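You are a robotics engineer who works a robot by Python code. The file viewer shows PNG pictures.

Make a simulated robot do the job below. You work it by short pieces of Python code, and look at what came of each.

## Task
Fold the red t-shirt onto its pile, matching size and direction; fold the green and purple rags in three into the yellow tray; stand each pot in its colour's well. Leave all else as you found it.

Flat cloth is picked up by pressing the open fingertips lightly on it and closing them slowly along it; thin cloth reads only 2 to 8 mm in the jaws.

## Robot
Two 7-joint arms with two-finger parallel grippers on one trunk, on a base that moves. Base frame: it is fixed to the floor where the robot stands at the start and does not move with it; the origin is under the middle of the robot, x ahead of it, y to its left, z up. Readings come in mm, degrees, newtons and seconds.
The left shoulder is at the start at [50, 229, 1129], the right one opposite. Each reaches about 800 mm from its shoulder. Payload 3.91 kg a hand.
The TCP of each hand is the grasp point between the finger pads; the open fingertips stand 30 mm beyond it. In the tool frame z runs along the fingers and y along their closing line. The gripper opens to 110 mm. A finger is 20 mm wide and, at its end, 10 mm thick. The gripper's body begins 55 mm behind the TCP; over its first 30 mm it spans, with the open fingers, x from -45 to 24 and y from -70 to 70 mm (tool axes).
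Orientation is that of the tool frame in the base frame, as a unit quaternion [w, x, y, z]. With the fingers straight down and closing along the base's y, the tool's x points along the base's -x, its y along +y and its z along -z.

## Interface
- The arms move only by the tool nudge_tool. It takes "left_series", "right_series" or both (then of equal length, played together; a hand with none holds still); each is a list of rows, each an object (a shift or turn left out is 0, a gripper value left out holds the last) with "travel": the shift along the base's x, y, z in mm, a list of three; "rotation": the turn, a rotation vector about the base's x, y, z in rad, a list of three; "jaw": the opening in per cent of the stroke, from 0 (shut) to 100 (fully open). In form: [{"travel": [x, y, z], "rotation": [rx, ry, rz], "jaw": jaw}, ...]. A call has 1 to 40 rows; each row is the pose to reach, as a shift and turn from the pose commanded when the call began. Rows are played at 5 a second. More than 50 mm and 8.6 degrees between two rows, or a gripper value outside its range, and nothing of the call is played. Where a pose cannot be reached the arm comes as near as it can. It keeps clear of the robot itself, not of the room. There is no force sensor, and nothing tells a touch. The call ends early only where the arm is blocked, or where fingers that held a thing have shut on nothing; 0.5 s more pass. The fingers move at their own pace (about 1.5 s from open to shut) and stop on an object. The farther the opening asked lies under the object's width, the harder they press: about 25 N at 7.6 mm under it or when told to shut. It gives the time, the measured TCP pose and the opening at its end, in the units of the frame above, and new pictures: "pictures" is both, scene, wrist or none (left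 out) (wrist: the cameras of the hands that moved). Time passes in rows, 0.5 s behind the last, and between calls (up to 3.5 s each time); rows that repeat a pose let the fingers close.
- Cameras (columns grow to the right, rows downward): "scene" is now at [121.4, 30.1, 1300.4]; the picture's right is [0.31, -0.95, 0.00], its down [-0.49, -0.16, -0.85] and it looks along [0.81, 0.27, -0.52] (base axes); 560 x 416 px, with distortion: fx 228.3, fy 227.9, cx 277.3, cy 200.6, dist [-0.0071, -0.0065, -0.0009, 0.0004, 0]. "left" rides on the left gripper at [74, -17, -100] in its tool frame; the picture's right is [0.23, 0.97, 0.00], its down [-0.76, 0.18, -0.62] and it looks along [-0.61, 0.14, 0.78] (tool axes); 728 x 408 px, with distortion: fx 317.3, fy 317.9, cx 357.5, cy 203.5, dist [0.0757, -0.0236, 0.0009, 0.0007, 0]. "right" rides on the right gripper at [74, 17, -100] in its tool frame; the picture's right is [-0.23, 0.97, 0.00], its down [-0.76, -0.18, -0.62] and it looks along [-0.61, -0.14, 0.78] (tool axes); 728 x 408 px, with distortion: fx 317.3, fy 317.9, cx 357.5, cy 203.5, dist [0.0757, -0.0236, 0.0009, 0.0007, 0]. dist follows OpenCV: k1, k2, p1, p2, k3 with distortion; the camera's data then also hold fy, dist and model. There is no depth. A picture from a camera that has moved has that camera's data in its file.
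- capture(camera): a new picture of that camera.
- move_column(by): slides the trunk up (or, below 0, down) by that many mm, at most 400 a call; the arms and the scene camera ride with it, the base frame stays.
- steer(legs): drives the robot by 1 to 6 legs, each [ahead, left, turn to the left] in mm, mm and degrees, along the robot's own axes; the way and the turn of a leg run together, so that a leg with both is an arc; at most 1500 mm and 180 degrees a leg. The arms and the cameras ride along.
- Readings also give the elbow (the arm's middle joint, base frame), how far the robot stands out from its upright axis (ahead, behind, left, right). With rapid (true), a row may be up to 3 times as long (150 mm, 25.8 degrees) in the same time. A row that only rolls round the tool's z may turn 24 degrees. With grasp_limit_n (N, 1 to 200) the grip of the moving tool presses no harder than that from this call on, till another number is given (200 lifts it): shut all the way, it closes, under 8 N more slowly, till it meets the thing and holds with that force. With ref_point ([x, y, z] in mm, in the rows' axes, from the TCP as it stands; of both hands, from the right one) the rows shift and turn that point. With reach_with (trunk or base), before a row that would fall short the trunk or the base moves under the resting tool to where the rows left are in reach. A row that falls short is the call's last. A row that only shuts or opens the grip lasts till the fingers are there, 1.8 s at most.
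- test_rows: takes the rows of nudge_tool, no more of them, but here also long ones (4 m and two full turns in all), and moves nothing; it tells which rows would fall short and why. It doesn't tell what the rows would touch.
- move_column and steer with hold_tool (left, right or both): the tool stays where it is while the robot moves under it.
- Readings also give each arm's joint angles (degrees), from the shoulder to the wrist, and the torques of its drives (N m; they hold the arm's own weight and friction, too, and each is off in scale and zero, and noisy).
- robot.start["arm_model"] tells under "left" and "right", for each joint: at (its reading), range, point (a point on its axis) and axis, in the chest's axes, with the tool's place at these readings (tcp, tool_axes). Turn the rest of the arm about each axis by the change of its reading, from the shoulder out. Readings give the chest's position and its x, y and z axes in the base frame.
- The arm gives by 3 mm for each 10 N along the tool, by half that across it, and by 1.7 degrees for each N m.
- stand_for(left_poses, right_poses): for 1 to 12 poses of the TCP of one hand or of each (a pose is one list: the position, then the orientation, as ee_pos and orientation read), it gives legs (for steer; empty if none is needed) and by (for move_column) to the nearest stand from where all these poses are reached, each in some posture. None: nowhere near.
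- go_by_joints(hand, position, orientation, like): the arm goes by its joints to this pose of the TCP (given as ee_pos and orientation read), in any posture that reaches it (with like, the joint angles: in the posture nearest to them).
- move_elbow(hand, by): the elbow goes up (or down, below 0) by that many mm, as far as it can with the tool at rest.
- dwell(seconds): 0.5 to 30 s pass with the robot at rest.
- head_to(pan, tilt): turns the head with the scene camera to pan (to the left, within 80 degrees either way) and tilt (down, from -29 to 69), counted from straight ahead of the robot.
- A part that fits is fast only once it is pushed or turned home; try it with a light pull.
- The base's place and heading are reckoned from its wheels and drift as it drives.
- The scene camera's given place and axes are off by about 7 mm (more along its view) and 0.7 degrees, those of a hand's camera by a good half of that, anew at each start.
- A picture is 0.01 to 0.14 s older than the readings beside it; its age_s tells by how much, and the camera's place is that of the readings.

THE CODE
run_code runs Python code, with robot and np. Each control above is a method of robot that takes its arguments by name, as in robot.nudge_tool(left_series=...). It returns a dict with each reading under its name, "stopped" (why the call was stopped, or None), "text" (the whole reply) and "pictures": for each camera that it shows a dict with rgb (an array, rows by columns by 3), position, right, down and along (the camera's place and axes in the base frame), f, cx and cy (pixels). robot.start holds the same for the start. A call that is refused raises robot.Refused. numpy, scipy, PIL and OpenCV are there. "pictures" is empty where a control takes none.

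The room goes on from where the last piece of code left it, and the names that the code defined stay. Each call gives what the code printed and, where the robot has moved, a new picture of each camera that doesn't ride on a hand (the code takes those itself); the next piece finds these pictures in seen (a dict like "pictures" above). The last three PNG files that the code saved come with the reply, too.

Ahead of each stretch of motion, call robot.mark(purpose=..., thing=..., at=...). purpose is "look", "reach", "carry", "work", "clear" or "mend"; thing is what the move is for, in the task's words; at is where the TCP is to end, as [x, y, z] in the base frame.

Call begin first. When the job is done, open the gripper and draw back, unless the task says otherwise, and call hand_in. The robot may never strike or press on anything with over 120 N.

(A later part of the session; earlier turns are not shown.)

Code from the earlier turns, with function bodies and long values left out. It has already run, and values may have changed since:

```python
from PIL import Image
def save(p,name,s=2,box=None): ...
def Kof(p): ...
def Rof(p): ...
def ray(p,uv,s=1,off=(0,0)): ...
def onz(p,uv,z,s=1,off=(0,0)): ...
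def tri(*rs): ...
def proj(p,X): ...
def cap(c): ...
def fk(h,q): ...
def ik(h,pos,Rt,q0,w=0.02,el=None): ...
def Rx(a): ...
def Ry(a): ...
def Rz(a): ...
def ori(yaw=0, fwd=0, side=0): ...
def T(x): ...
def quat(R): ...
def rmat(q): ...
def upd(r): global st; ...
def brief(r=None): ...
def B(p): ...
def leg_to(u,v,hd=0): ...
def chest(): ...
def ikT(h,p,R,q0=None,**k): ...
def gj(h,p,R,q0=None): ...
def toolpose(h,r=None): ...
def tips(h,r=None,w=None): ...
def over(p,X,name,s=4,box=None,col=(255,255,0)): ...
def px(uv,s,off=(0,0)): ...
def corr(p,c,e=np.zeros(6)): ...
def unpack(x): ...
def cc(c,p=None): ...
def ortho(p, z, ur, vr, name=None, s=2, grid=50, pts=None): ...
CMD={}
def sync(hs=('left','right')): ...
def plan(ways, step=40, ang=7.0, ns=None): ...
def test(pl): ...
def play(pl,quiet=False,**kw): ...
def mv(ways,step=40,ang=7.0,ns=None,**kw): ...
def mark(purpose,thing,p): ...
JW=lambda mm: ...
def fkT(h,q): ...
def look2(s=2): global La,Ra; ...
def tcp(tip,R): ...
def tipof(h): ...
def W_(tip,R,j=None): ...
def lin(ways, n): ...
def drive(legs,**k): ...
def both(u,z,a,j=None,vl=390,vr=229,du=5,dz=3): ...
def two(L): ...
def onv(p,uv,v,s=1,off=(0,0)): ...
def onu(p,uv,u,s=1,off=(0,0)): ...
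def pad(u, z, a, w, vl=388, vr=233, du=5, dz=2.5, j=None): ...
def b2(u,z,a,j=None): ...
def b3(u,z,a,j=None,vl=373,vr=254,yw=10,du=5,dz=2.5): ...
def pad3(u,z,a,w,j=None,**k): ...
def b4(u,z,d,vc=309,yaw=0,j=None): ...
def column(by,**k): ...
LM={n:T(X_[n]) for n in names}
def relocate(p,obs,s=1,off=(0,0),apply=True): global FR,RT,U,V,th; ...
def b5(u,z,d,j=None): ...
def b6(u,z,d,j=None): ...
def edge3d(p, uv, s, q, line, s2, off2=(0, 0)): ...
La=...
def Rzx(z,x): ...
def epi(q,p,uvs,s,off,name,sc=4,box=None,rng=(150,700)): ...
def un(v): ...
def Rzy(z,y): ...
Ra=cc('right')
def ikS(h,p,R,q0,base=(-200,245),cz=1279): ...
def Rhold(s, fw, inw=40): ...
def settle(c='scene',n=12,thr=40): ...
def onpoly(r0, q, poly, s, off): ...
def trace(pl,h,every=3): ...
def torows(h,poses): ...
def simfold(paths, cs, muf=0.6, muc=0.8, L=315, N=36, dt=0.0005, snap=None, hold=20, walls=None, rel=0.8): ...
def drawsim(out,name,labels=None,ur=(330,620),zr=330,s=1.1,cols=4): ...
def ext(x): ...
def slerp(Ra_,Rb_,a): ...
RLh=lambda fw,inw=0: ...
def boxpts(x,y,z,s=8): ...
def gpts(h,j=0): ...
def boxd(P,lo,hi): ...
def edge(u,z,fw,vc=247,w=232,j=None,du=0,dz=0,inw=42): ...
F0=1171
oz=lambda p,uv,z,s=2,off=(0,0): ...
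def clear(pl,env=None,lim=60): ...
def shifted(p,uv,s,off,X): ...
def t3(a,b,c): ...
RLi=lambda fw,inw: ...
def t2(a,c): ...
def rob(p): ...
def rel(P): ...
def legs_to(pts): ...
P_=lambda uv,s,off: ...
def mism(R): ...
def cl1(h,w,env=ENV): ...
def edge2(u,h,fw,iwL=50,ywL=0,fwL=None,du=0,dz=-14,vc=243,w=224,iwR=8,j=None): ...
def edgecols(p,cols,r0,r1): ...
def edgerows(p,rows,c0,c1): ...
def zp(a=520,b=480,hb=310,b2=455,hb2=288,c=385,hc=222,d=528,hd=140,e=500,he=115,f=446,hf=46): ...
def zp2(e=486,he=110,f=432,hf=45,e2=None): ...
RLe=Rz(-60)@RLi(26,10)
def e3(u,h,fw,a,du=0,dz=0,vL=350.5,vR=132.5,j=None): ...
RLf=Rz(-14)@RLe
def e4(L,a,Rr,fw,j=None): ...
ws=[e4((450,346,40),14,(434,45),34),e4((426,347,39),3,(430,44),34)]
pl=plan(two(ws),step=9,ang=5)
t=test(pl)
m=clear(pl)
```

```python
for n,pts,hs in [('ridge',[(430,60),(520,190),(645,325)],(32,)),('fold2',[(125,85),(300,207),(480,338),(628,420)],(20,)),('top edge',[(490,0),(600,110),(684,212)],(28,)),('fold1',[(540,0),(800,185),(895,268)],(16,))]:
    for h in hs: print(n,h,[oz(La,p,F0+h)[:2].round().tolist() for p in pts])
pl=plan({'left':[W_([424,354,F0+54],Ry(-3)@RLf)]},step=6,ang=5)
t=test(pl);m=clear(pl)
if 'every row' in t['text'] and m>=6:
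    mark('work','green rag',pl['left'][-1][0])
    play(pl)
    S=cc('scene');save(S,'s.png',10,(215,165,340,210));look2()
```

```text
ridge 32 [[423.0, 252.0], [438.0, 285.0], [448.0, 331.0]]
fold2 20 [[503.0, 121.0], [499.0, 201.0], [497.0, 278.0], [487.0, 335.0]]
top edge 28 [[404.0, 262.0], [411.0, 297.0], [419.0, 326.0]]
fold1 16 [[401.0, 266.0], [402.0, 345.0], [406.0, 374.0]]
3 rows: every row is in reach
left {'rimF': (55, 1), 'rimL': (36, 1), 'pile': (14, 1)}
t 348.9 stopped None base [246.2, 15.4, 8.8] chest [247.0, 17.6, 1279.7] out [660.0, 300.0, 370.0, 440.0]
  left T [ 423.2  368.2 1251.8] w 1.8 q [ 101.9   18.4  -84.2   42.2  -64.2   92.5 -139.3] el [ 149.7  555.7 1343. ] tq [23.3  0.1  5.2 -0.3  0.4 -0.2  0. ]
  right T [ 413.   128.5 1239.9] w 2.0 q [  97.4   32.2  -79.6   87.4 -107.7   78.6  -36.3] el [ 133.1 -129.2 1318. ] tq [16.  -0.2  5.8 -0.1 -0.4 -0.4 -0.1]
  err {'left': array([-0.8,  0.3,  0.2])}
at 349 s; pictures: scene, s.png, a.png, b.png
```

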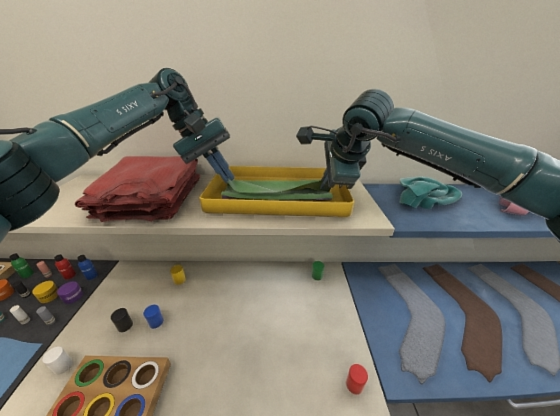

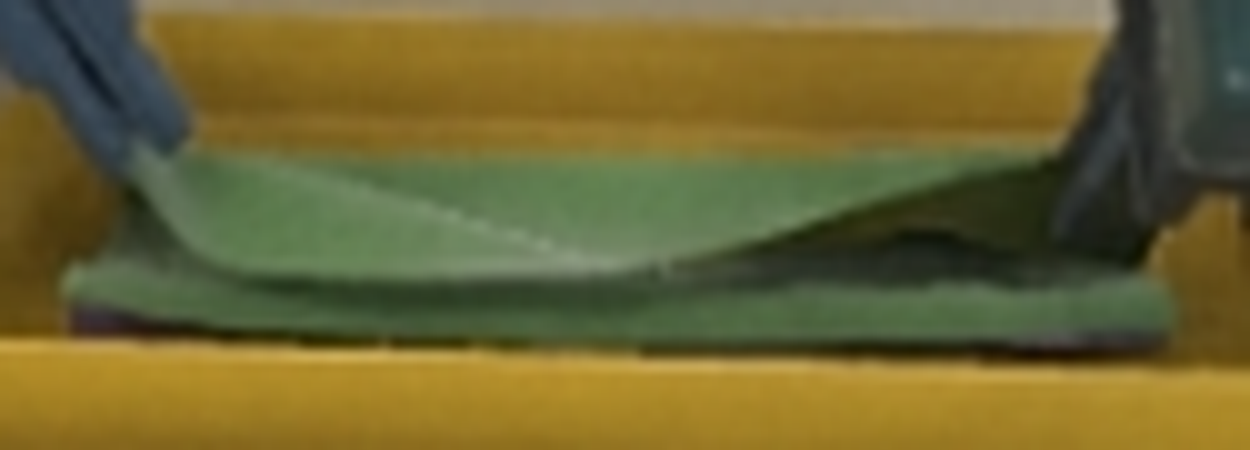

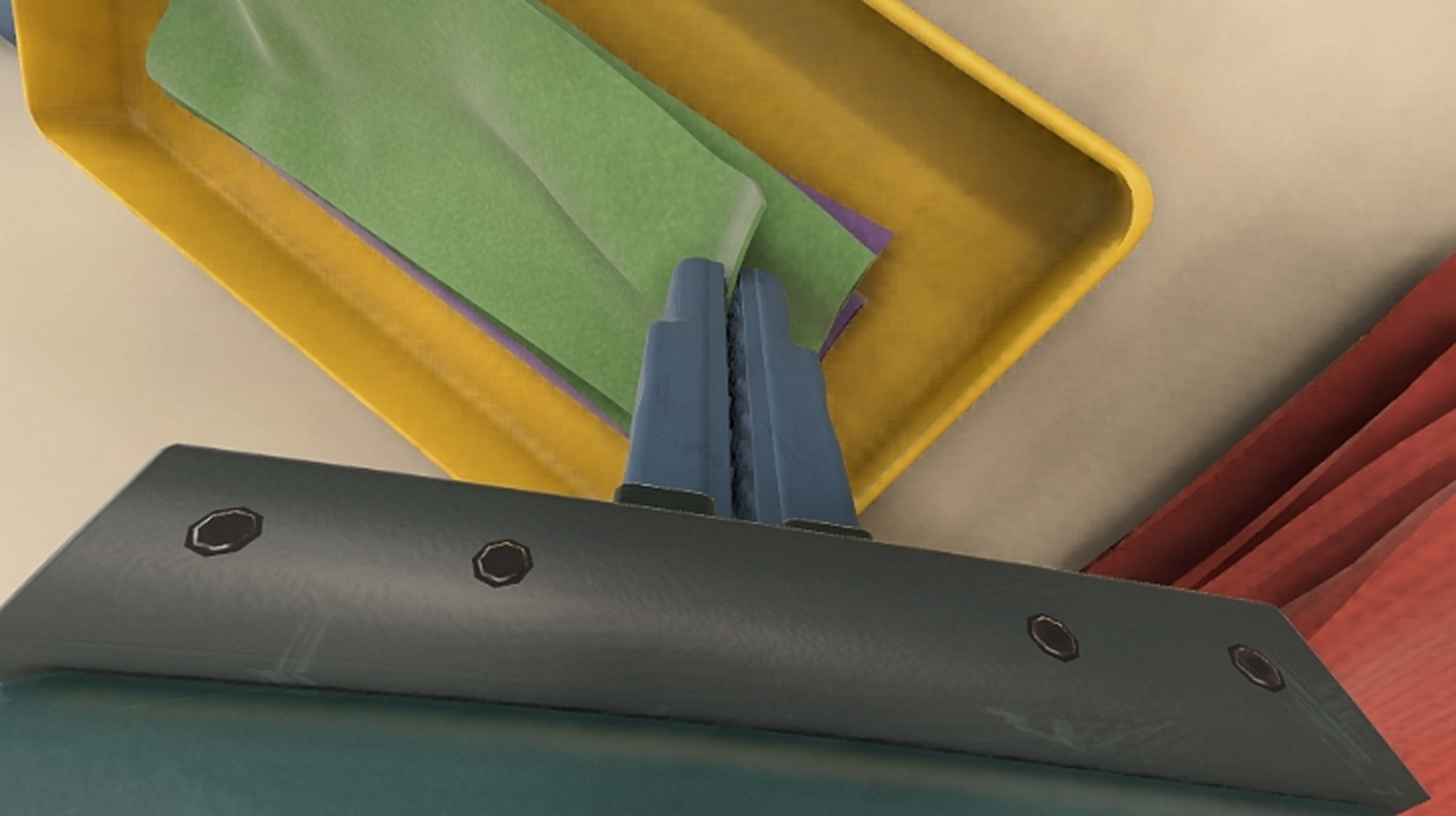

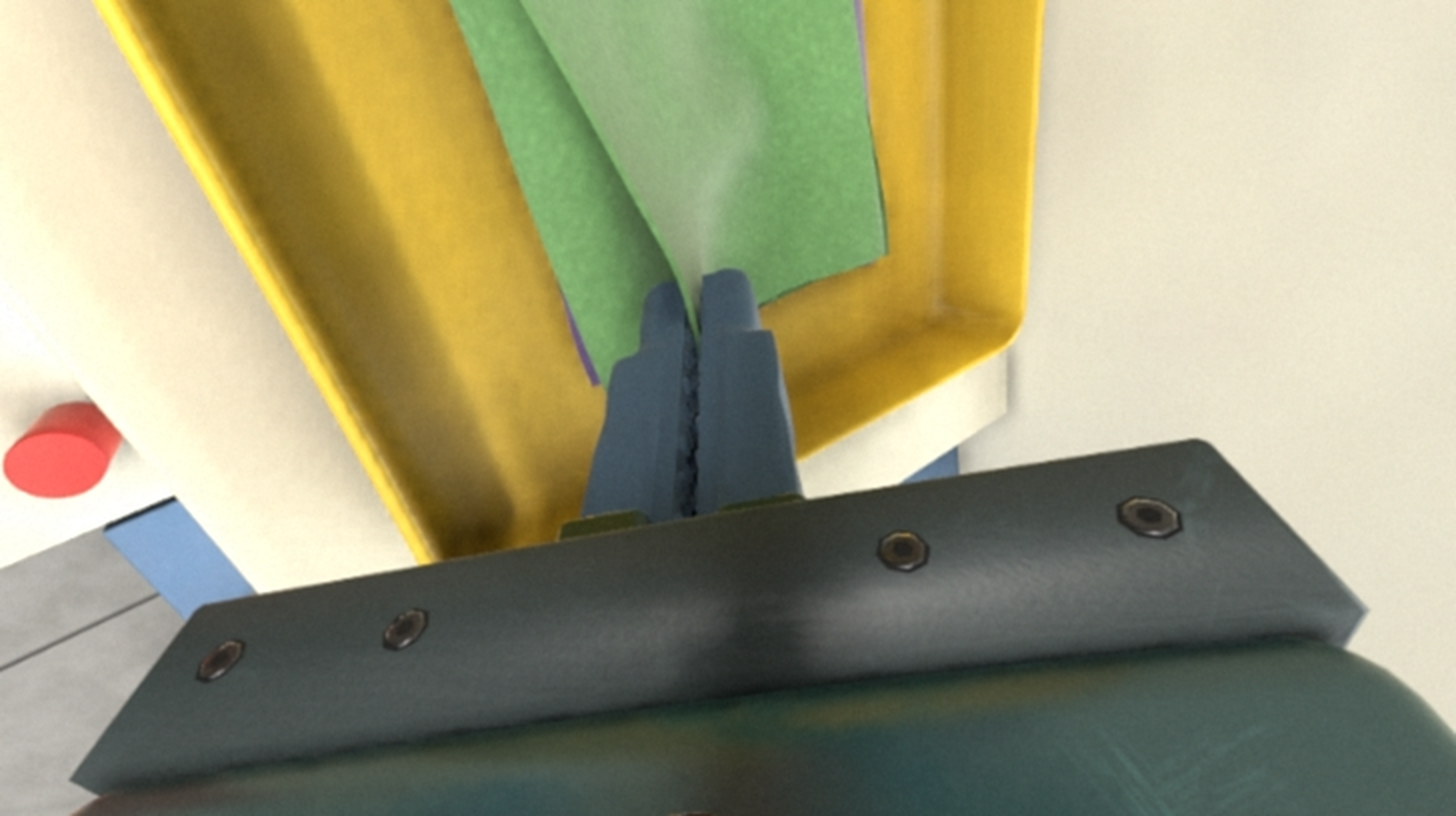

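```python
pL,RL_,_=CMD['left'];pR,RR_,_=CMD['right']
j=JW(16)
ways={'left':[(pL+[0,0,0],RL_,j),(pL-RL_[:,2]*28,RL_,j),(pL-RL_[:,2]*75+[-10,0,10],RL_,j)],
      'right':[(pR+[0,0,2],RR_,j),(pR-RR_[:,2]*28+[0,0,2],RR_,j),(pR-RR_[:,2]*80+[0,0,15],RR_,j)]}
pl=lin(ways,[2,3,3])
t=test(pl);m=clear(pl)
if 'every row' in t['text'] and m>=6:
    mark('clear','green rag',ways['right'][-1][0])
    play(pl)
    S=cc('scene');save(S,'s.png',10,(215,165,340,210));look2()
```

```text
8 rows: every row is in reach
left {'rimF': (56, 2), 'rimL': (35, 2), 'pile': (21, 2)}
right {'shelf': (59, 2), 'rimF': (36, 2), 'rimR': (38, 2)}
t 351.4 stopped None base [246.2, 15.4, 8.8] chest [247.4, 17.7, 1279.6] out [660.0, 300.0, 360.0, 460.0]
  left T [ 414.2  403.2 1328.1] w 15.7 q [ 109.3   16.6  -82.7   31.7  -63.6  102.9 -142.9] el [ 141.2  547.  1382.1] tq [22.7 -0.6  3.8 -0.2  0.4 -0.1  0. ]
  right T [ 368.3  118.1 1320.7] w 15.8 q [ 105.3   34.7  -74.8   91.9 -101.    88.4  -35.2] el [ 117.8 -142.1 1354.9] tq [15.4  0.1  5.6 -0.7 -0.4 -0.3 -0. ]
  err {'left': array([0.1, 0.6, 0. ]), 'right': array([-0.8,  0.9,  0.4])}
at 351 s; pictures: scene, s.png, a.png, b.png
```

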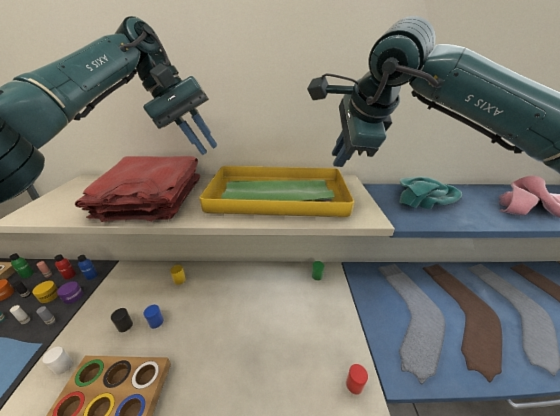

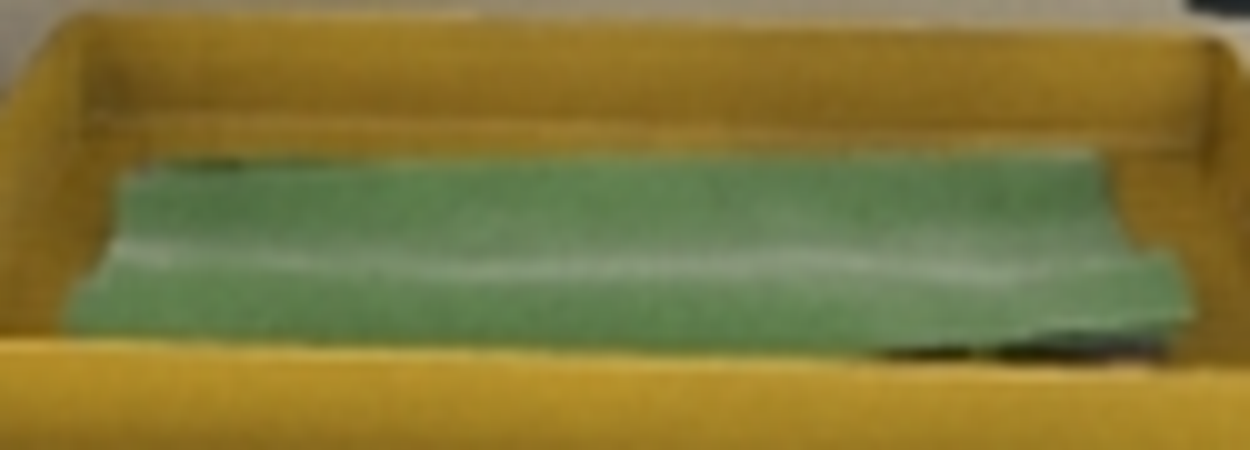

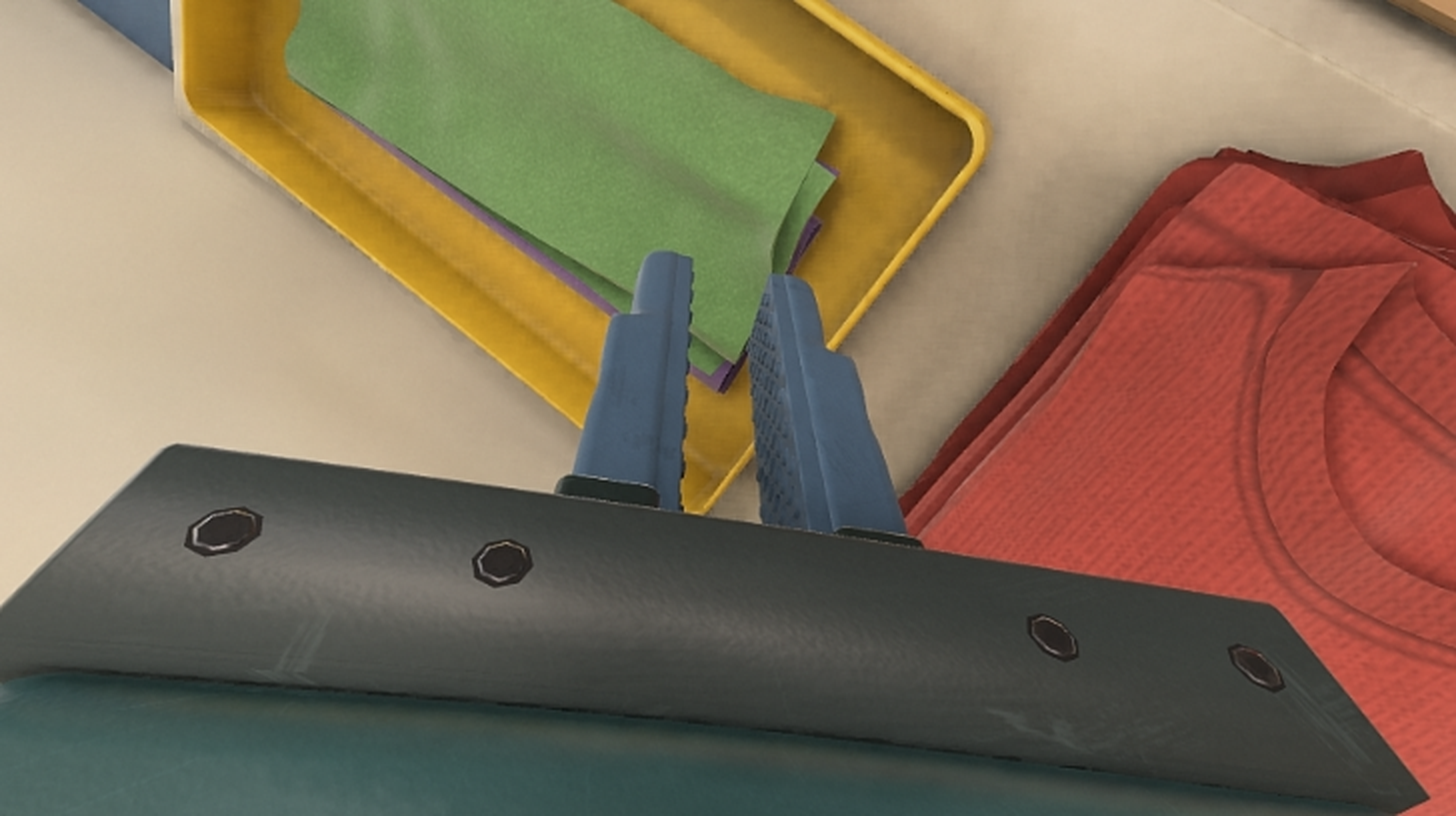

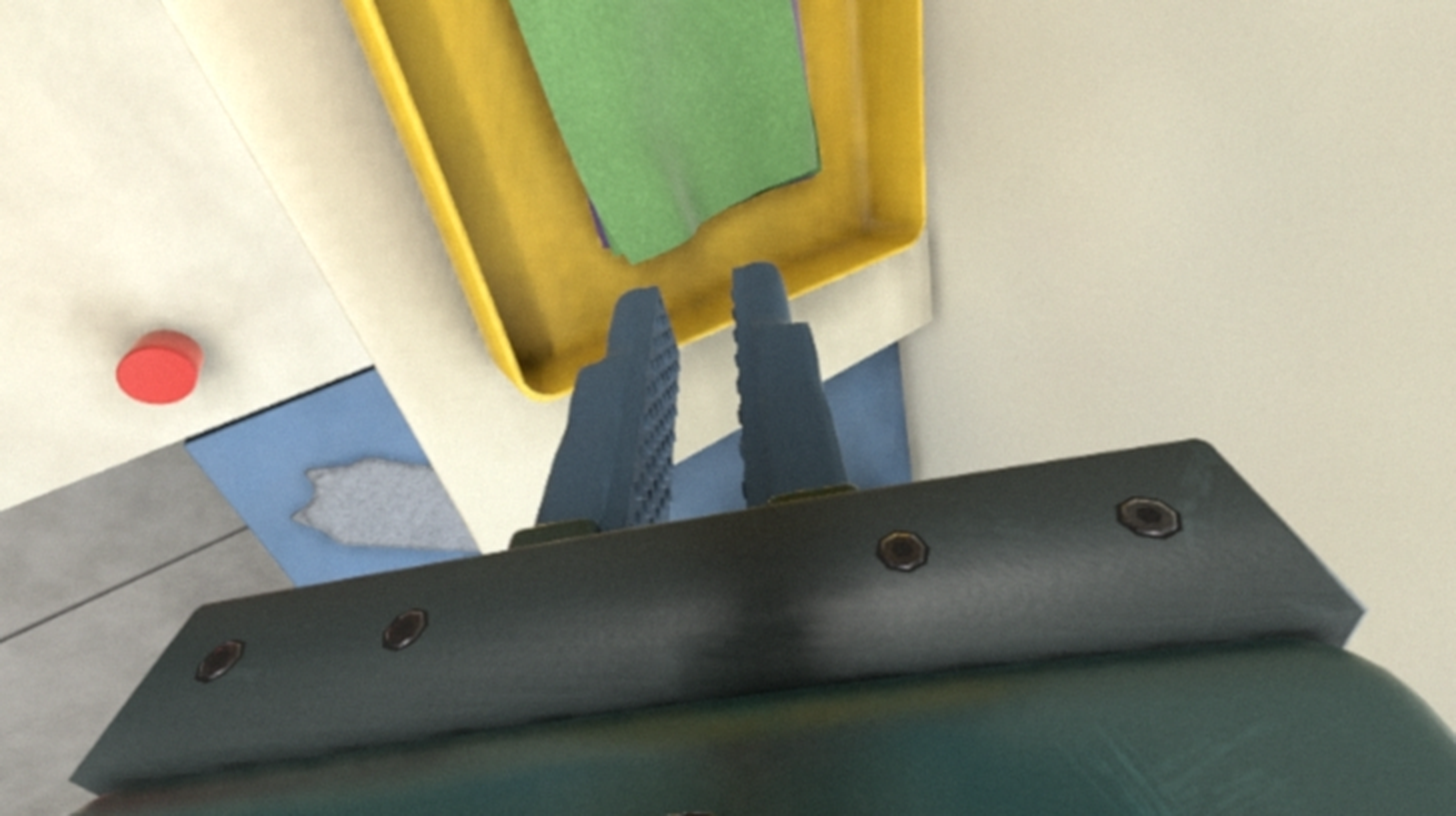

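```python
for n,pts,hs in [('top corner L',[(835,114)],(6,12,18)),('top edge',[(615,0),(700,55),(770,98)],(14,)),('fold1 corner',[(838,177)],(20,)),('fold2',[(290,72),(450,185),(630,293),(735,363)],(20,)),('bottom corner',[(715,372)],(14,))]:
    for h in hs: print(n,h,[oz(La,p,F0+h)[:2].round().tolist() for p in pts])
for n,pts,hs in [('top corner R',[(632,264)],(26,)),('near edge',[(510,0),(590,200)],(18,)),('fold2',[(792,0),(818,168)],(20,))]:
    for h in hs: print(n,h,[oz(Ra,p,F0+h)[:2].round().tolist() for p in pts])
print('red pot top',oz(Ra,(158,375),848).round(1))
save(S,'s.png',3,(0,240,420,416))
print(LM)
for h in('left','right'): print([j['range'] for j in robot.start['arm_model'][h]['joints']] if 'joints' in robot.start['arm_model'][h] else robot.start['arm_model'][h].keys())
```

```text
top corner L 6 [[389.0, 363.0]]
top corner L 12 [[388.0, 364.0]]
top corner L 18 [[387.0, 365.0]]
top edge 14 [[397.0, 269.0], [396.0, 309.0], [395.0, 340.0]]
fold1 corner 20 [[403.0, 378.0]]
fold2 20 [[505.0, 121.0], [503.0, 221.0], [492.0, 324.0], [490.0, 381.0]]
bottom corner 14 [[503.0, 374.0]]
top corner R 26 [[409.0, 109.0]]
near edge 18 [[399.0, 196.0], [404.0, 134.0]]
fold2 20 [[505.0, 177.0], [508.0, 116.0]]
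red pot top [184.  53. 848.]
{'w_green': array([181.1, 689.1, 835. ]), 'w_black': array([181.4, 621.6, 835.3]), 'w_white': array([182. , 554.2, 834.9]), 'w_red': array([113.1, 689.3, 834.9]), 'w_yellow': array([113.5, 621.7, 834.9]), 'w_blue': array([115.4, 554.5, 833.4]), 't_hemL': array([ 29.9, 479.6, 803.9]), 't_hemR': array([ 31.3, 118.9, 802.2]), 't_slLt': array([407.3, 578.9, 802.4]), 't_slLb': array([311.7, 520.9, 802.1]), 't_slRt': array([408. ,  19.7, 802.1]), 't_slRb': array([311.3,  77.8, 802.5]), 't_pitR': array([323. , 115.7, 802.2]), 't_pitL': array([322.6, 481.2, 802. ]), 't_FR': array([ -9.4,  -0.3, 799.4]), 't_FL': array([ -9. , 866.5, 800. ]), 't_neckR': array([525.8, 244.3, 802.3]), 't_neckL': array([527.3, 354.7, 802.2]), 't_BL': array([585.1, 875.2, 800.2]), 'y_BL': array([ 556.7,  409.2, 1208. ]), 'y_BR': array([ 555.3,   72.7, 1206. ]), 'y_FR': array([ 358.3,   82. , 1207.7]), 's_FL': array([ 310. ,  862.2, 1167.9]), 's_FR': array([ 317.1,    1.5, 1167.6]), 'p_BL': array([ 542.8,  665.6, 1207.2]), 'p_BR': array([ 555.6,  486.3, 1207.8])}
dict_keys(['at', 'range', 'point', 'axis', 'slides', 'tcp', 'tool_axes'])
dict_keys(['at', 'range', 'point', 'axis', 'slides', 'tcp', 'tool_axes'])
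at 351 s; pictures: s.png
```

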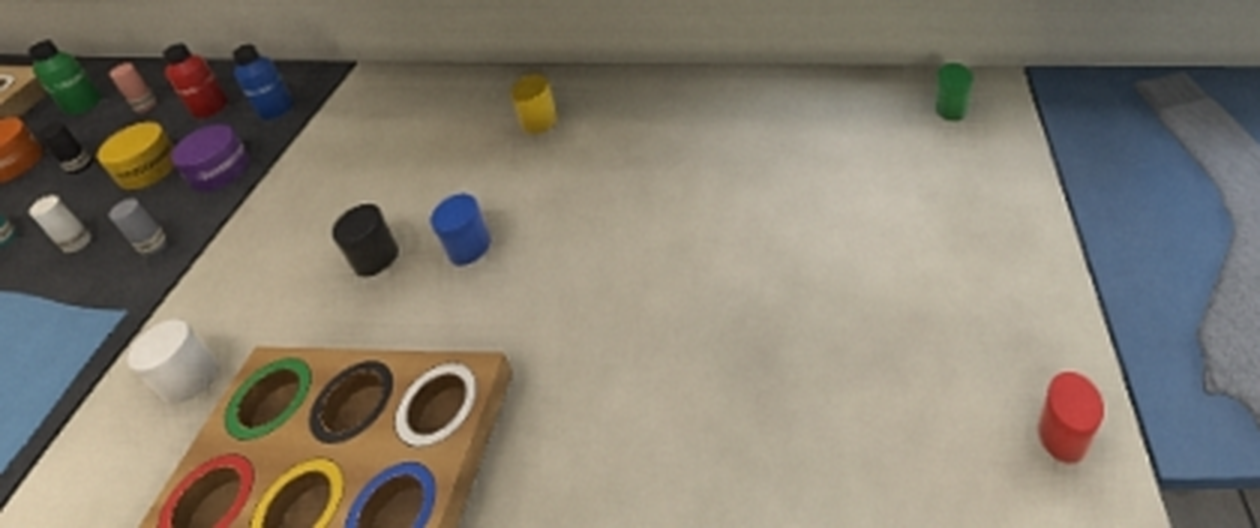

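```python
import cv2
from scipy.optimize import least_squares
ZT=801.
ANG=np.radians(np.arange(0,360,10));DIRS=np.c_[np.cos(ANG),np.sin(ANG)]
def cylpts(u,v,r,h,z0=ZT,n=48):
    a=np.linspace(0,2*np.pi,n,endpoint=False);c=np.c_[u+r*np.cos(a),v+r*np.sin(a)]
    return np.r_[np.c_[c,np.full(n,z0)],np.c_[c,np.full(n,z0+h)]]
def projT(p,P): return proj(p,np.array([B(x) for x in P]))
def potmask(p,guess,pad=8,s=4):
    uv=projT(p,cylpts(*guess));lo=np.maximum(np.floor(uv.min(0)-pad),0).astype(int);hi=np.ceil(uv.max(0)+pad).astype(int)
    im=p['rgb'][lo[1]:hi[1],lo[0]:hi[0]];big=cv2.resize(im,None,fx=s,fy=s,interpolation=cv2.INTER_CUBIC)
    hull=cv2.convexHull((((uv-lo)+0.5)*s-0.5).astype(np.int32));m=np.zeros(big.shape[:2],np.uint8);cv2.fillConvexPoly(m,hull,1)
    d=cv2.distanceTransform(m,cv2.DIST_L2,3);d2=cv2.distanceTransform(1-m,cv2.DIST_L2,3)
    g=np.full(m.shape,cv2.GC_PR_BGD,np.uint8);g[m>0]=cv2.GC_PR_FGD;g[d>d.max()*0.55]=cv2.GC_FGD;g[d2>pad*s*0.7]=cv2.GC_BGD
    cv2.grabCut(np.ascontiguousarray(big[...,::-1]),g,None,np.zeros((1,65)),np.zeros((1,65)),4,cv2.GC_INIT_WITH_MASK)
    mm=((g==1)|(g==3)).astype(np.uint8);cs,_=cv2.findContours(mm,cv2.RETR_EXTERNAL,cv2.CHAIN_APPROX_NONE);c=max(cs,key=cv2.contourArea)[:,0].astype(float)
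    return (c+0.5)/s-0.5+lo,big,lo
def fitpot(views,guess,fix=None,show=None,pad=8):
    C=[potmask(p,guess,pad) for p in views];fix=fix or {}
    def full(x):
        y=np.array(x,float)
        for k,v in fix.items(): y[k]=v
        return y
    def f(x): return np.concatenate([(projT(p,cylpts(*full(x)))@DIRS.T).max(0)-(c[0]@DIRS.T).max(0) for p,c in zip(views,C)])
    sl=least_squares(f,np.array(guess,float),loss='soft_l1',f_scale=0.7);x=full(sl.x)
    if show is not None:
        for p,(c,big,lo) in zip(views,C):
            b=big.copy();h=cv2.convexHull((((projT(p,cylpts(*x))-lo)+0.5)*4-0.5).round().astype(np.int32));cv2.polylines(b,[h],True,(255,0,255),1);show.append(b)
    return x,np.sqrt(np.mean(sl.fun**2))
def sheet(ims,name,H=260):
    ims=[cv2.resize(i,(int(i.shape[1]*H/i.shape[0]),H),interpolation=cv2.INTER_CUBIC) for i in ims];Image.fromarray(np.concatenate(ims,1)).save(name)
POT={}
sh=[]
for n,uv in dict(red=(1072,420),green=(954,92),yellow=(535,103),blue=(460,229),black=(366,240),white=(172,360)).items():
    c=oz(S,uv,825,s=3,off=(0,240));x,e=fitpot([S],[c[0],c[1],19,48],show=sh,pad=5);POT[n]=x;print(n,x.round(1),round(e,2))
sheet(sh,'s.png')
print(fitpot([S,Ra],POT['red']))
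for h in('left','right'): print(np.array(robot.start['arm_model'][h]['range']).tolist(),robot.start[h+'_joint angles'])
print(robot.start['chest'] if 'chest' in robot.start else [k for k in robot.start if 'chest' in k])
```

```text
red [184.5  59.6  20.   55.8] 0.22
green [520.5 103.4  19.9  54. ] 0.2
yellow [491.2 596.3  18.4  56.7] 0.26
blue [333.3 607.5  19.6  55.2] 0.15
black [319.7 693.7  19.6  55.6] 0.17
white [216.  809.7  19.3  40.1] 1.08
(array([185.2,  55.1,  19.7,  55.6]), np.float64(1.0140245022730372))
[[-66.0, 170.0], [-23.0, 147.0], [-147.0, 147.0], [2.0, 144.0], [-164.0, 164.0], [-115.0, 115.0], [-172.0, 172.0]] [22.5, 143.1, 24.1, 101.7, -22.6, 114.9, -150.9]
[[-66.0, 170.0], [-23.0, 147.0], [-147.0, 147.0], [2.0, 144.0], [-164.0, 164.0], [-115.0, 115.0], [-172.0, 172.0]] [147.9, -1.4, -118.1, 54.2, 151.4, -106.1, 49.5]
['chest position', 'chest axes']
at 351 s; pictures: s.png
```

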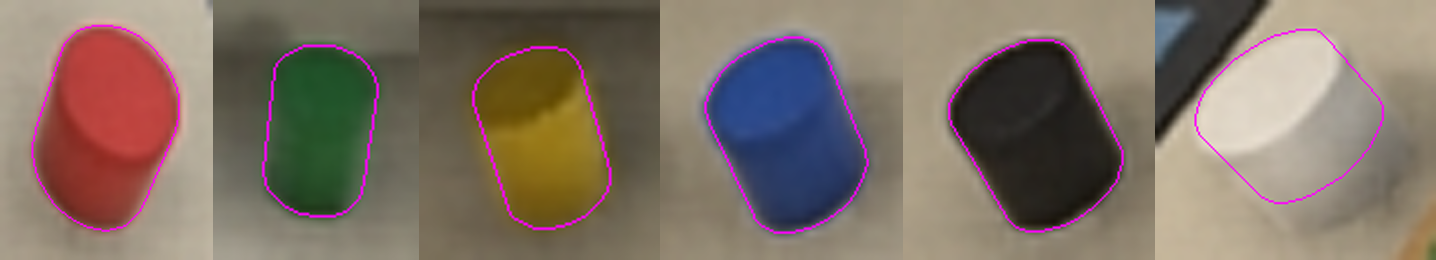

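```python
POT['white']=np.array([205,792,19.7,55.5])
WELL={n:LM['w_'+n][:2].copy() for n in POT}
Rg=lambda tau,al: Rz(al)@ori(180,tau)
def gp(xy,zb,R,gz=47,back=8):
    # TCP for a pot with its bottom at zb, grip point gz above the bottom, 'back' behind the fingertips
    return np.array([xy[0],xy[1],zb+gz])-R[:,2]*(30-back)
RNG=np.array(robot.start['arm_model']['left']['range'])
def marg(q): return np.minimum(q-RNG[:,0],RNG[:,1]-q).min()
print(ori(180).round(2))
for base,cz in [((-220,440),1160),((-220,440),1100)]:
  print(base,cz)
  for h,q0,items in [('left',[70,40,-70,95,-40,70,0],[('white',0,0,-30),('black',20,0,-45),('blue',20,-10,-45),('yellow',35,-10,-60)]),('right',[70,40,-70,95,-40,70,0],[('red',20,-20,50),('green',40,-15,50)])]:
    for n,tau,a1,a2 in items:
        for lab,xy,a in(('pick',POT[n][:2],a1),('put ',WELL[n],a2)):
            R=Rg(tau,a);q,e,el=ikS(h,gp(xy,801,R),R,q0,base,cz);print(' ',h,n,lab,q.round(0),e,'marg',round(marg(q)),'el',el.round(0))
```

```text
[[ 1. -0.  0.]
 [-0. -1.  0.]
 [ 0.  0. -1.]]
(-220, 440) 1160
  left white pick [  70.   68.  -84.  104. -100.   80.   36.] 0.0 marg 35 el [ -45.  950. 1116.]
  left white put  [  77.   36.  -94.  110. -104.   83.   45.] 0.0 marg 32 el [  85.  836. 1101.]
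  left black pick [  69.   51.  -83.   97. -119.   70.   50.] 0.0 marg 45 el [  29.  896. 1088.]
  left black put  [  61.   61.  -80.  124. -117.   66.   20.] 0.0 marg 20 el [ -22.  930. 1081.]
  left blue pick [  73.   39.  -87.   93. -118.   69.   48.] 0.0 marg 46 el [  72.  850. 1087.]
  left blue put  [  56.   52.  -81.  136. -130.   76.   38.] 0.0 marg 8 el [   3.  900. 1046.]
  left yellow pick [  78.   21.  -95.   54. -113.   45.   34.] 0.0 marg 44 el [ 119.  763. 1097.]
  left yellow put  [  49.   78.  -80.  135. -118.   40.    1.] 0.0 marg 9 el [-105.  968. 1108.]
  right red pick [  57.   81.  -78.  122. -124.   67.   68.] 0.0 marg 22 el [-113.  -93. 1128.]
  right red put  [  79.  -21. -102.   79. -115.   68.   56.] 0.0 marg 2 el [ 106.  341. 1102.]
  right green pick [  78.   28.  -98.   42. -117.   41.   47.] 0.0 marg 40 el [ 107.   84. 1098.]
  right green put  [  63.  -10.  -92.   84. -147.   62.   52.] 0.0 marg 13 el [  98.  284. 1021.]
(-220, 440) 1100
  left white pick [ 76.  70. -80. 107. -96.  88.  36.] 0.0 marg 27 el [ -48.  953. 1072.]
  left white put  [ 85.  37. -91. 112. -96.  87.  46.] 0.0 marg 28 el [  88.  840. 1075.]
  left black pick [  77.   52.  -82.  100. -114.   76.   50.] 0.0 marg 39 el [  30.  902. 1055.]
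  left black put  [  69.   62.  -77.  128. -108.   72.   20.] 0.0 marg 16 el [ -18.  934. 1046.]
  left blue pick [  80.   41.  -86.   96. -112.   74.   48.] 0.0 marg 41 el [  75.  855. 1059.]
  left blue put  [  66.   52.  -78.  140. -118.   81.   40.] 0.0 marg 4 el [  19.  902. 1020.]
  left yellow pick [  84.   24.  -94.   60. -111.   51.   34.] 0.0 marg 47 el [ 120.  776. 1067.]
  left yellow put  [  58.   82.  -77.  141. -107.   47.   -0.] 0.0 marg 3 el [-113.  973. 1070.]
  right red pick [  65.   84.  -74.  125. -116.   74.   64.] 0.0 marg 19 el [-122.  -95. 1083.]
  right red put  [  89.  -21.  -99.   82. -107.   70.   57.] 0.0 marg 2 el [ 113.  340. 1091.]
  right green pick [  83.   32.  -95.   50. -117.   48.   46.] 0.0 marg 47 el [ 102.   66. 1065.]
  right green put  [  72.  -10.  -90.   88. -140.   66.   54.] 0.0 marg 13 el [ 116.  285. 1005.]
at 351 s; pictures: none, as the robot has not moved
```

```python
print({k:v for k,v in robot.start.items() if 'out' in k})
base,cz=(-215,490),1130
for h,q0,items in [('left',[70,40,-70,95,-90,70,0],[('white',20,-55,-45),('black',20,-30,-45),('blue',20,-25,-50),('yellow',35,-20,-50)]),('right',[70,40,-70,95,-90,70,40],[('green',42,-15,60),('red',25,-15,60)])]:
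    for n,tau,a1,a2 in items:
        for lab,xy,a in(('pick',POT[n][:2],a1),('put ',WELL[n],a2)):
            R=Rg(tau,a);q,e,el=ikS(h,gp(xy,801,R),R,q0,base,cz);print(' ',h,n,lab,q.round(0),e,'marg',round(marg(q)),'el',el.round(0))
RLn=Rg(20,-55);RRn=Rg(42,-10)
ways={'left':[([300,480,1335],slerp(CMD['left'][1],RLn,0.45),JW(35)),([190,630,1270],RLn,JW(62))],
      'right':[([270,70,1320],slerp(CMD['right'][1],RRn,0.45),JW(35)),([190,-10,1240],RRn,JW(62))]}
pl=plan(ways,step=30,ang=8)
t=test(pl);m=clear(pl);trace(pl,'left',4);trace(pl,'right',4)
```

```text
{'stands out': [460.0, 300.0, 480.0, 300.0]}
  left white pick [ 62.  77. -74. 115. -94.  63. -19.] 0.0 marg 29 el [ -84. 1017. 1093.]
  left white put  [  63.   39.  -78.  123. -122.   80.   36.] 0.0 marg 21 el [  64.  898. 1020.]
  left black pick [  68.   49.  -75.   98. -111.   71.   19.] 0.0 marg 44 el [  40.  939. 1052.]
  left black put  [  62.   52.  -76.  127. -118.   75.   28.] 0.0 marg 17 el [  19.  952. 1037.]
  left blue pick [  70.   34.  -77.   93. -117.   75.   33.] 0.0 marg 40 el [  87.  878. 1043.]
  left blue put  [  60.   41.  -79.  135. -126.   83.   40.] 0.0 marg 9 el [  50.  908. 1009.]
  left yellow pick [  73.   18.  -78.   56. -118.   53.   20.] 0.0 marg 41 el [ 124.  798. 1047.]
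  left yellow put  [  46.   68.  -73.  144. -135.   57.   29.] 0.0 marg 0 el [ -63.  998. 1040.]
  right green pick [  74.   35.  -81.   47. -125.   44.   39.] 0.0 marg 39 el [  91.   99. 1059.]
  right green put  [  65.    3.  -89.   98. -141.   59.   41.] 0.0 marg 23 el [116. 266. 997.]
  right red pick [  61.   92.  -80.  122. -121.   57.   55.] 0.0 marg 22 el [-157.  -50. 1129.]
  right red put  [  73.   -7.  -93.   98. -125.   74.   47.] 0.0 marg 16 el [ 127.  317. 1038.]
15 rows: every row is in reach
left {}
right {}
4 [ 112.   39.  -84.   69.  -61.   95. -101.] 0.0 el [  91.  656. 1375.] wr [ 331.  529. 1503.]
8 [117.  55. -86.  88. -60.  93. -68.] 0.0 el [  30.  717. 1368.] wr [ 256.  574. 1504.]
12 [120.  71. -89. 101. -63.  96. -41.] 0.0 el [ -40.  761. 1340.] wr [ 192.  631. 1480.]
15 [121.  83. -91. 106. -68.  99. -26.] 0.0 el [ -95.  780. 1308.] wr [ 153.  683. 1449.]
4 [ 105.   44.  -72.  110. -103.   92.   -2.] 0.0 el [  90. -183. 1348.] wr [ 192.   73. 1468.]
8 [ 106.   51.  -69.  122. -103.   97.   29.] 0.0 el [  62. -212. 1343.] wr [ 133.   55. 1461.]
12 [ 102.   60.  -68.  135. -104.  100.   59.] 0.0 el [  26. -243. 1323.] wr [  88.   33. 1423.]
15 [  97.   70.  -69.  144. -108.   99.   79.] 0.0 el [ -14. -267. 1302.] wr [  65.   12. 1381.]
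at 351 s; pictures: scene
```

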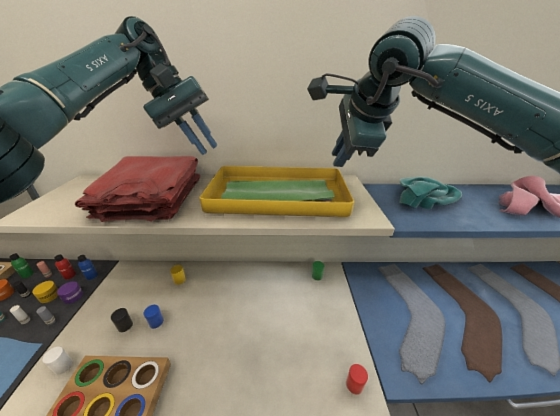

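```python
RLn=Rg(20,-55);RRn=Rg(22,-15)
ways={'left':[([300,480,1335],slerp(CMD['left'][1],RLn,0.45),JW(35)),([200,625,1260],RLn,JW(62))],
      'right':[([275,40,1320],slerp(CMD['right'][1],RRn,0.45),JW(35)),([195,-130,1240],RRn,JW(62))]}
pl=plan(ways,step=32,ang=8)
t=test(pl);m=clear(pl);trace(pl,'right',5)
if 'every row' in t['text'] and m>=20:
    mark('clear','green rag',ways['right'][-1][0])
    play(pl)
    mark('reach','red pot',np.array([160,117,1090.]))
    drive(legs_to([(-226,490,0)]))
    column(-150)
    S=cc('scene');save(S,'s.png',2);look2()
```

```text
15 rows: every row is in reach
left {}
right {}
5 [107.  45. -72. 108. -99.  98.   4.] 0.0 el [  85. -186. 1353.] wr [ 196.   63. 1479.]
10 [107.  59. -70. 118. -93. 105.  36.] 0.0 el [  30. -238. 1337.] wr [ 152.    1. 1472.]
15 [101.  83. -72. 123. -92. 100.  54.] 0.0 el [ -84. -289. 1296.] wr [ 126. -112. 1416.]
t 355.0 stopped None base [246.2, 15.4, 8.8] chest [246.9, 17.6, 1279.3] out [450.0, 300.0, 590.0, 600.0]
  left T [ 199.1  624.9 1260.5] w 61.7 q [118.2  82.  -90.6 106.  -68.7  97.1 -26.2] el [ -90.3  779.2 1309. ] tq [10.2 -5.5  6.8 -1.2  0.2 -0.3  0. ]
  right T [ 194.  -129.8 1240.2] w 61.9 q [ 98.4  83.6 -69.7 123.7 -91.7 100.6  53.7] el [ -84.1 -289.1 1293.9] tq [ 8.1 -0.8  5.  -1.2 -0.3 -0.1 -0.1]
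  err {'left': array([-0.9, -0.1,  0.5]), 'right': array([-1. ,  0.2,  0.2])}
t 358.1 stopped None base [179.8, 252.8, 8.4] chest [177.4, 255.2, 1279.3] out [450.0, 300.0, 590.0, 600.0]
  left T [ 168.2  867.3 1260.5] w 61.7 q [118.2  82.  -90.6 106.  -68.7  97.1 -26.3] el [-119.6 1023.2 1309. ] tq [ 9.6 -5.1  6.8 -1.1  0.2 -0.4  0. ]
  right T [ 157.5  112.5 1240.9] w 61.9 q [ 98.4  83.6 -69.7 123.7 -91.7 100.7  53.7] el [-121.4  -45.  1294. ] tq [ 7.3 -0.8  4.8 -1.1 -0.4 -0.2 -0.1]
  base T [-222.6  487.4    0. ] -0.035708546359757065
t 360.4 stopped None base [179.7, 253.0, 8.4] chest [177.2, 255.0, 1128.8] out [450.0, 300.0, 590.0, 600.0]
  left T [ 168.2  867.4 1111.6] w 61.7 q [119.5  81.8 -91.8 105.8 -68.5  97.2 -26.3] el [-119.6 1023.3 1159.9] tq [ 8.8 -4.6  6.4 -0.8  0.1 -0.5 -0. ]
  right T [ 157.2  112.6 1091.5] w 61.9 q [ 99.5  83.5 -70.5 123.6 -91.5 100.8  53.7] el [-121.3  -45.1 1144.1] tq [ 7.  -0.8  4.6 -1.  -0.5 -0.3 -0.1]
at 360 s; pictures: scene, s.png, a.png, b.png
```

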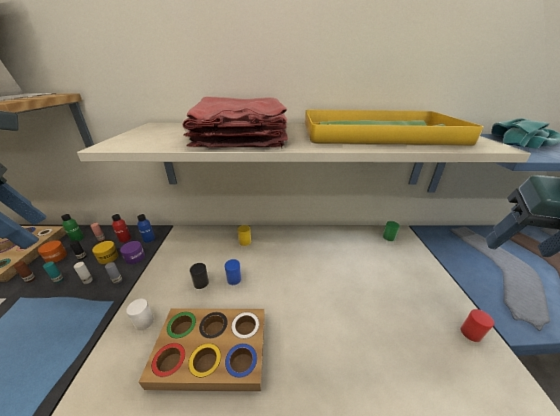

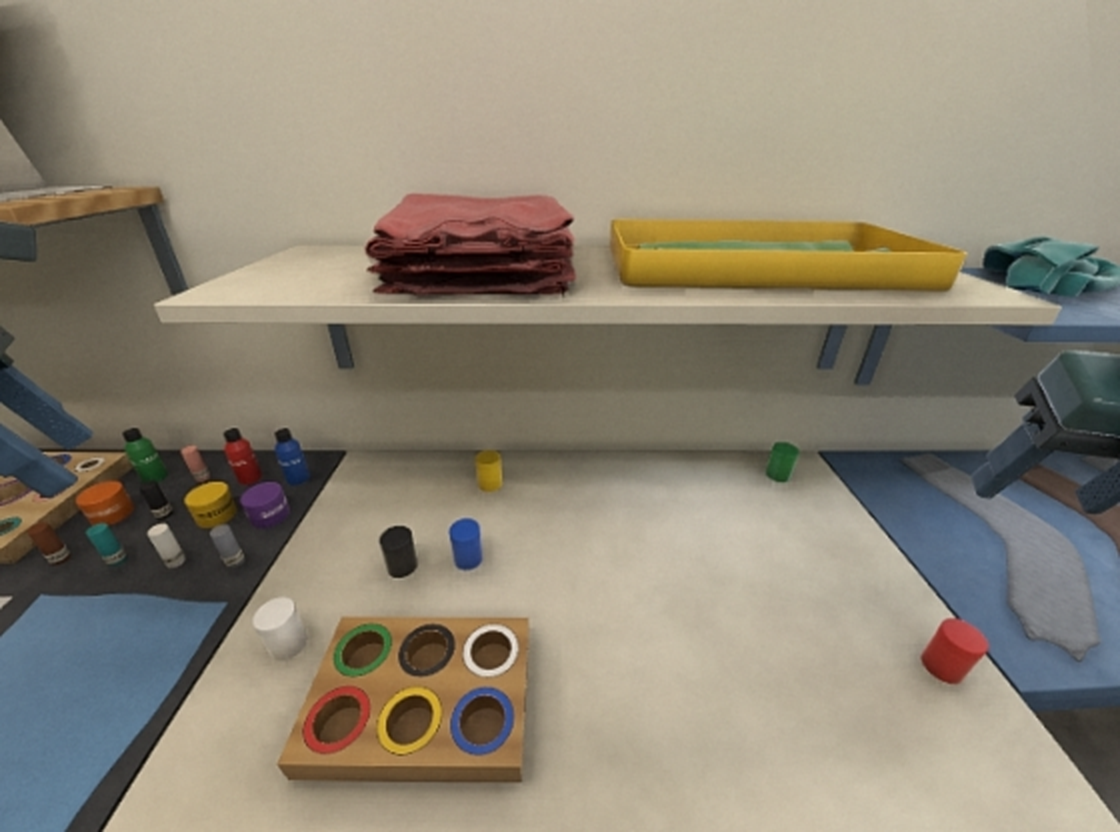

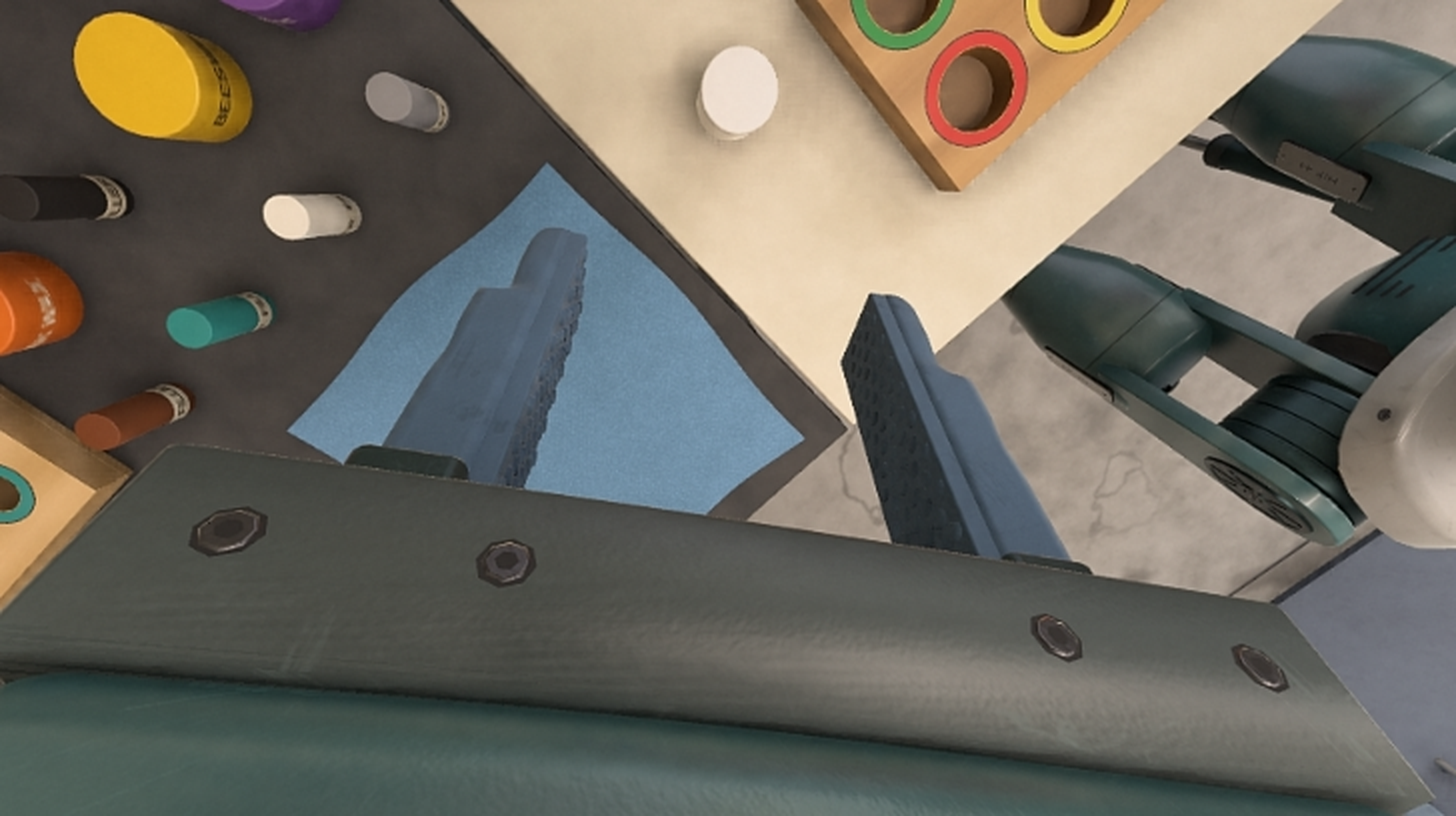

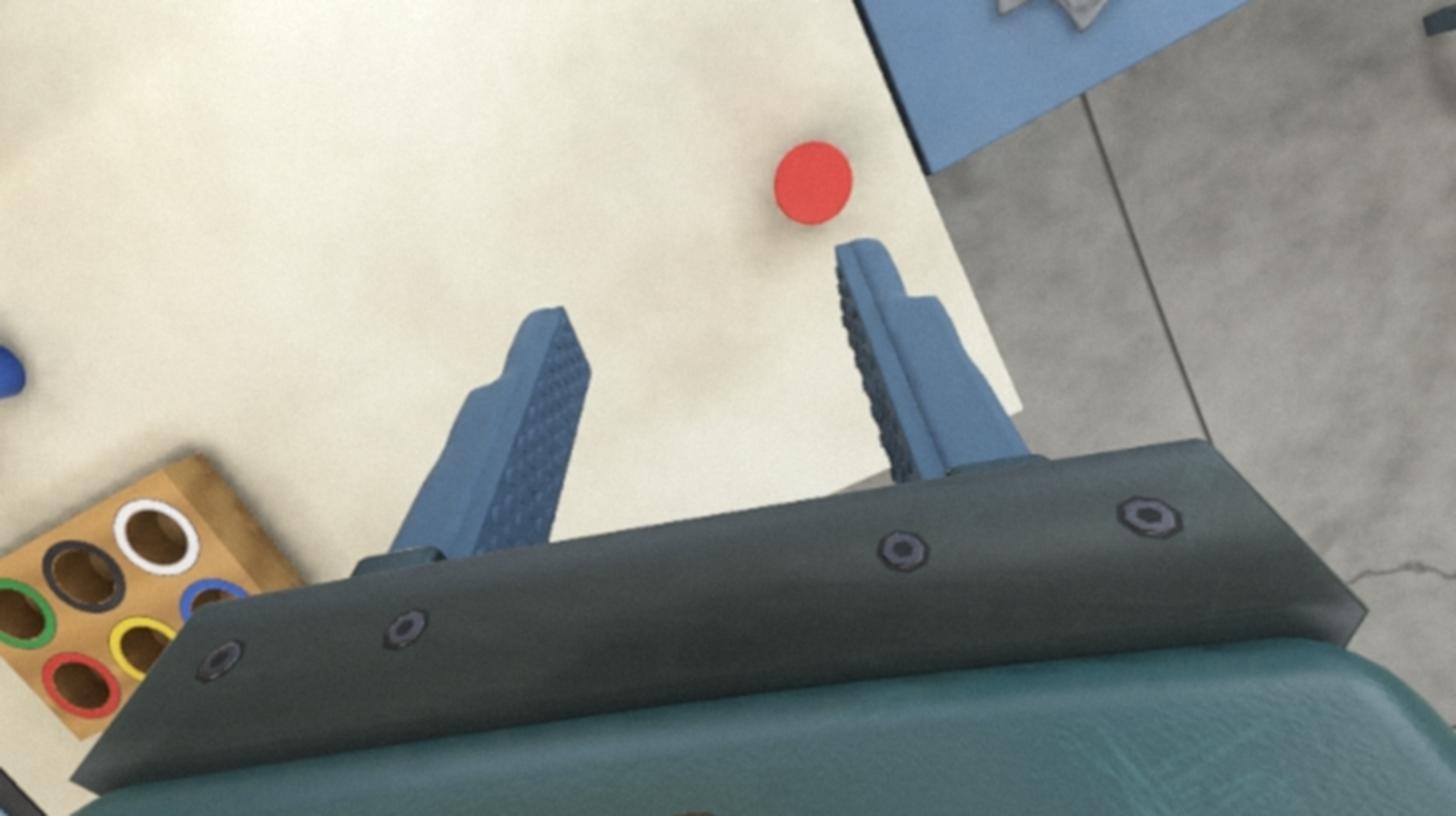

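```python
relocate(S,{'w_green':(362,649),'w_black':(427,649),'w_white':(491,650),'w_red':(337,719),'w_yellow':(409,720),'w_blue':(482,720),'s_FL':(156,305),'s_FR':(1060,308),'t_BL':(346,452)},2)
sync()
for n,uv in [('strutR bottom',(826,368)),('strutR top',(838,325)),('strut blue bottom',(864,384)),('strutL bottom',(346,367))]: print(n,onu(S,uv,585,2).round())
sh=[]
for n in POT:
    g=list(POT[n][:2])+[19.8,55.5];x,e=fitpot([S],g,show=sh,pad=5,fix={2:19.8,3:55.5});print(n,x.round(1),round(e,2),POT[n].round(1))
sheet(sh,'s.png')
save(La,'a.png',8,(420,0,580,100))
save(S,'b.png',8,(380,150,480,250))
print(fitpot([Ra],POT['red'],fix={3:55.5}))
```

```text
shift [1.8, -0.36, 0.17] res [ 0.4  0.4 -0.2  0.5 -0.2  0.1 -0.3  0.4 -0.1  0.1 -0.2 -0.2  0.8  0.  -0.2 -0.9  0.3 -0.5  0.1]
strutR bottom [585.  35. 974.]
strutR top [ 585.   38. 1049.]
strut blue bottom [585. -39. 944.]
strutL bottom [585. 837. 973.]
red [183.9  58.8  19.8  55.5] 0.3 [184.5  59.6  20.   55.8]
green [520.2 101.8  19.8  55.5] 0.26 [520.5 103.4  19.9  54. ]
yellow [491.7 596.1  19.8  55.5] 0.34 [491.2 596.3  18.4  56.7]
blue [334.5 606.9  19.8  55.5] 0.23 [333.3 607.5  19.6  55.2]
black [321.  693.6  19.8  55.5] 0.17 [319.7 693.7  19.6  55.6]
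white [208.4 792.4  19.8  55.5] 0.25 [205.  792.   19.7  55.5]
(array([183.4,  59.5,  20.2,  55.5]), np.float64(0.3191497293999169))
at 360 s; pictures: s.png, a.png, b.png
```

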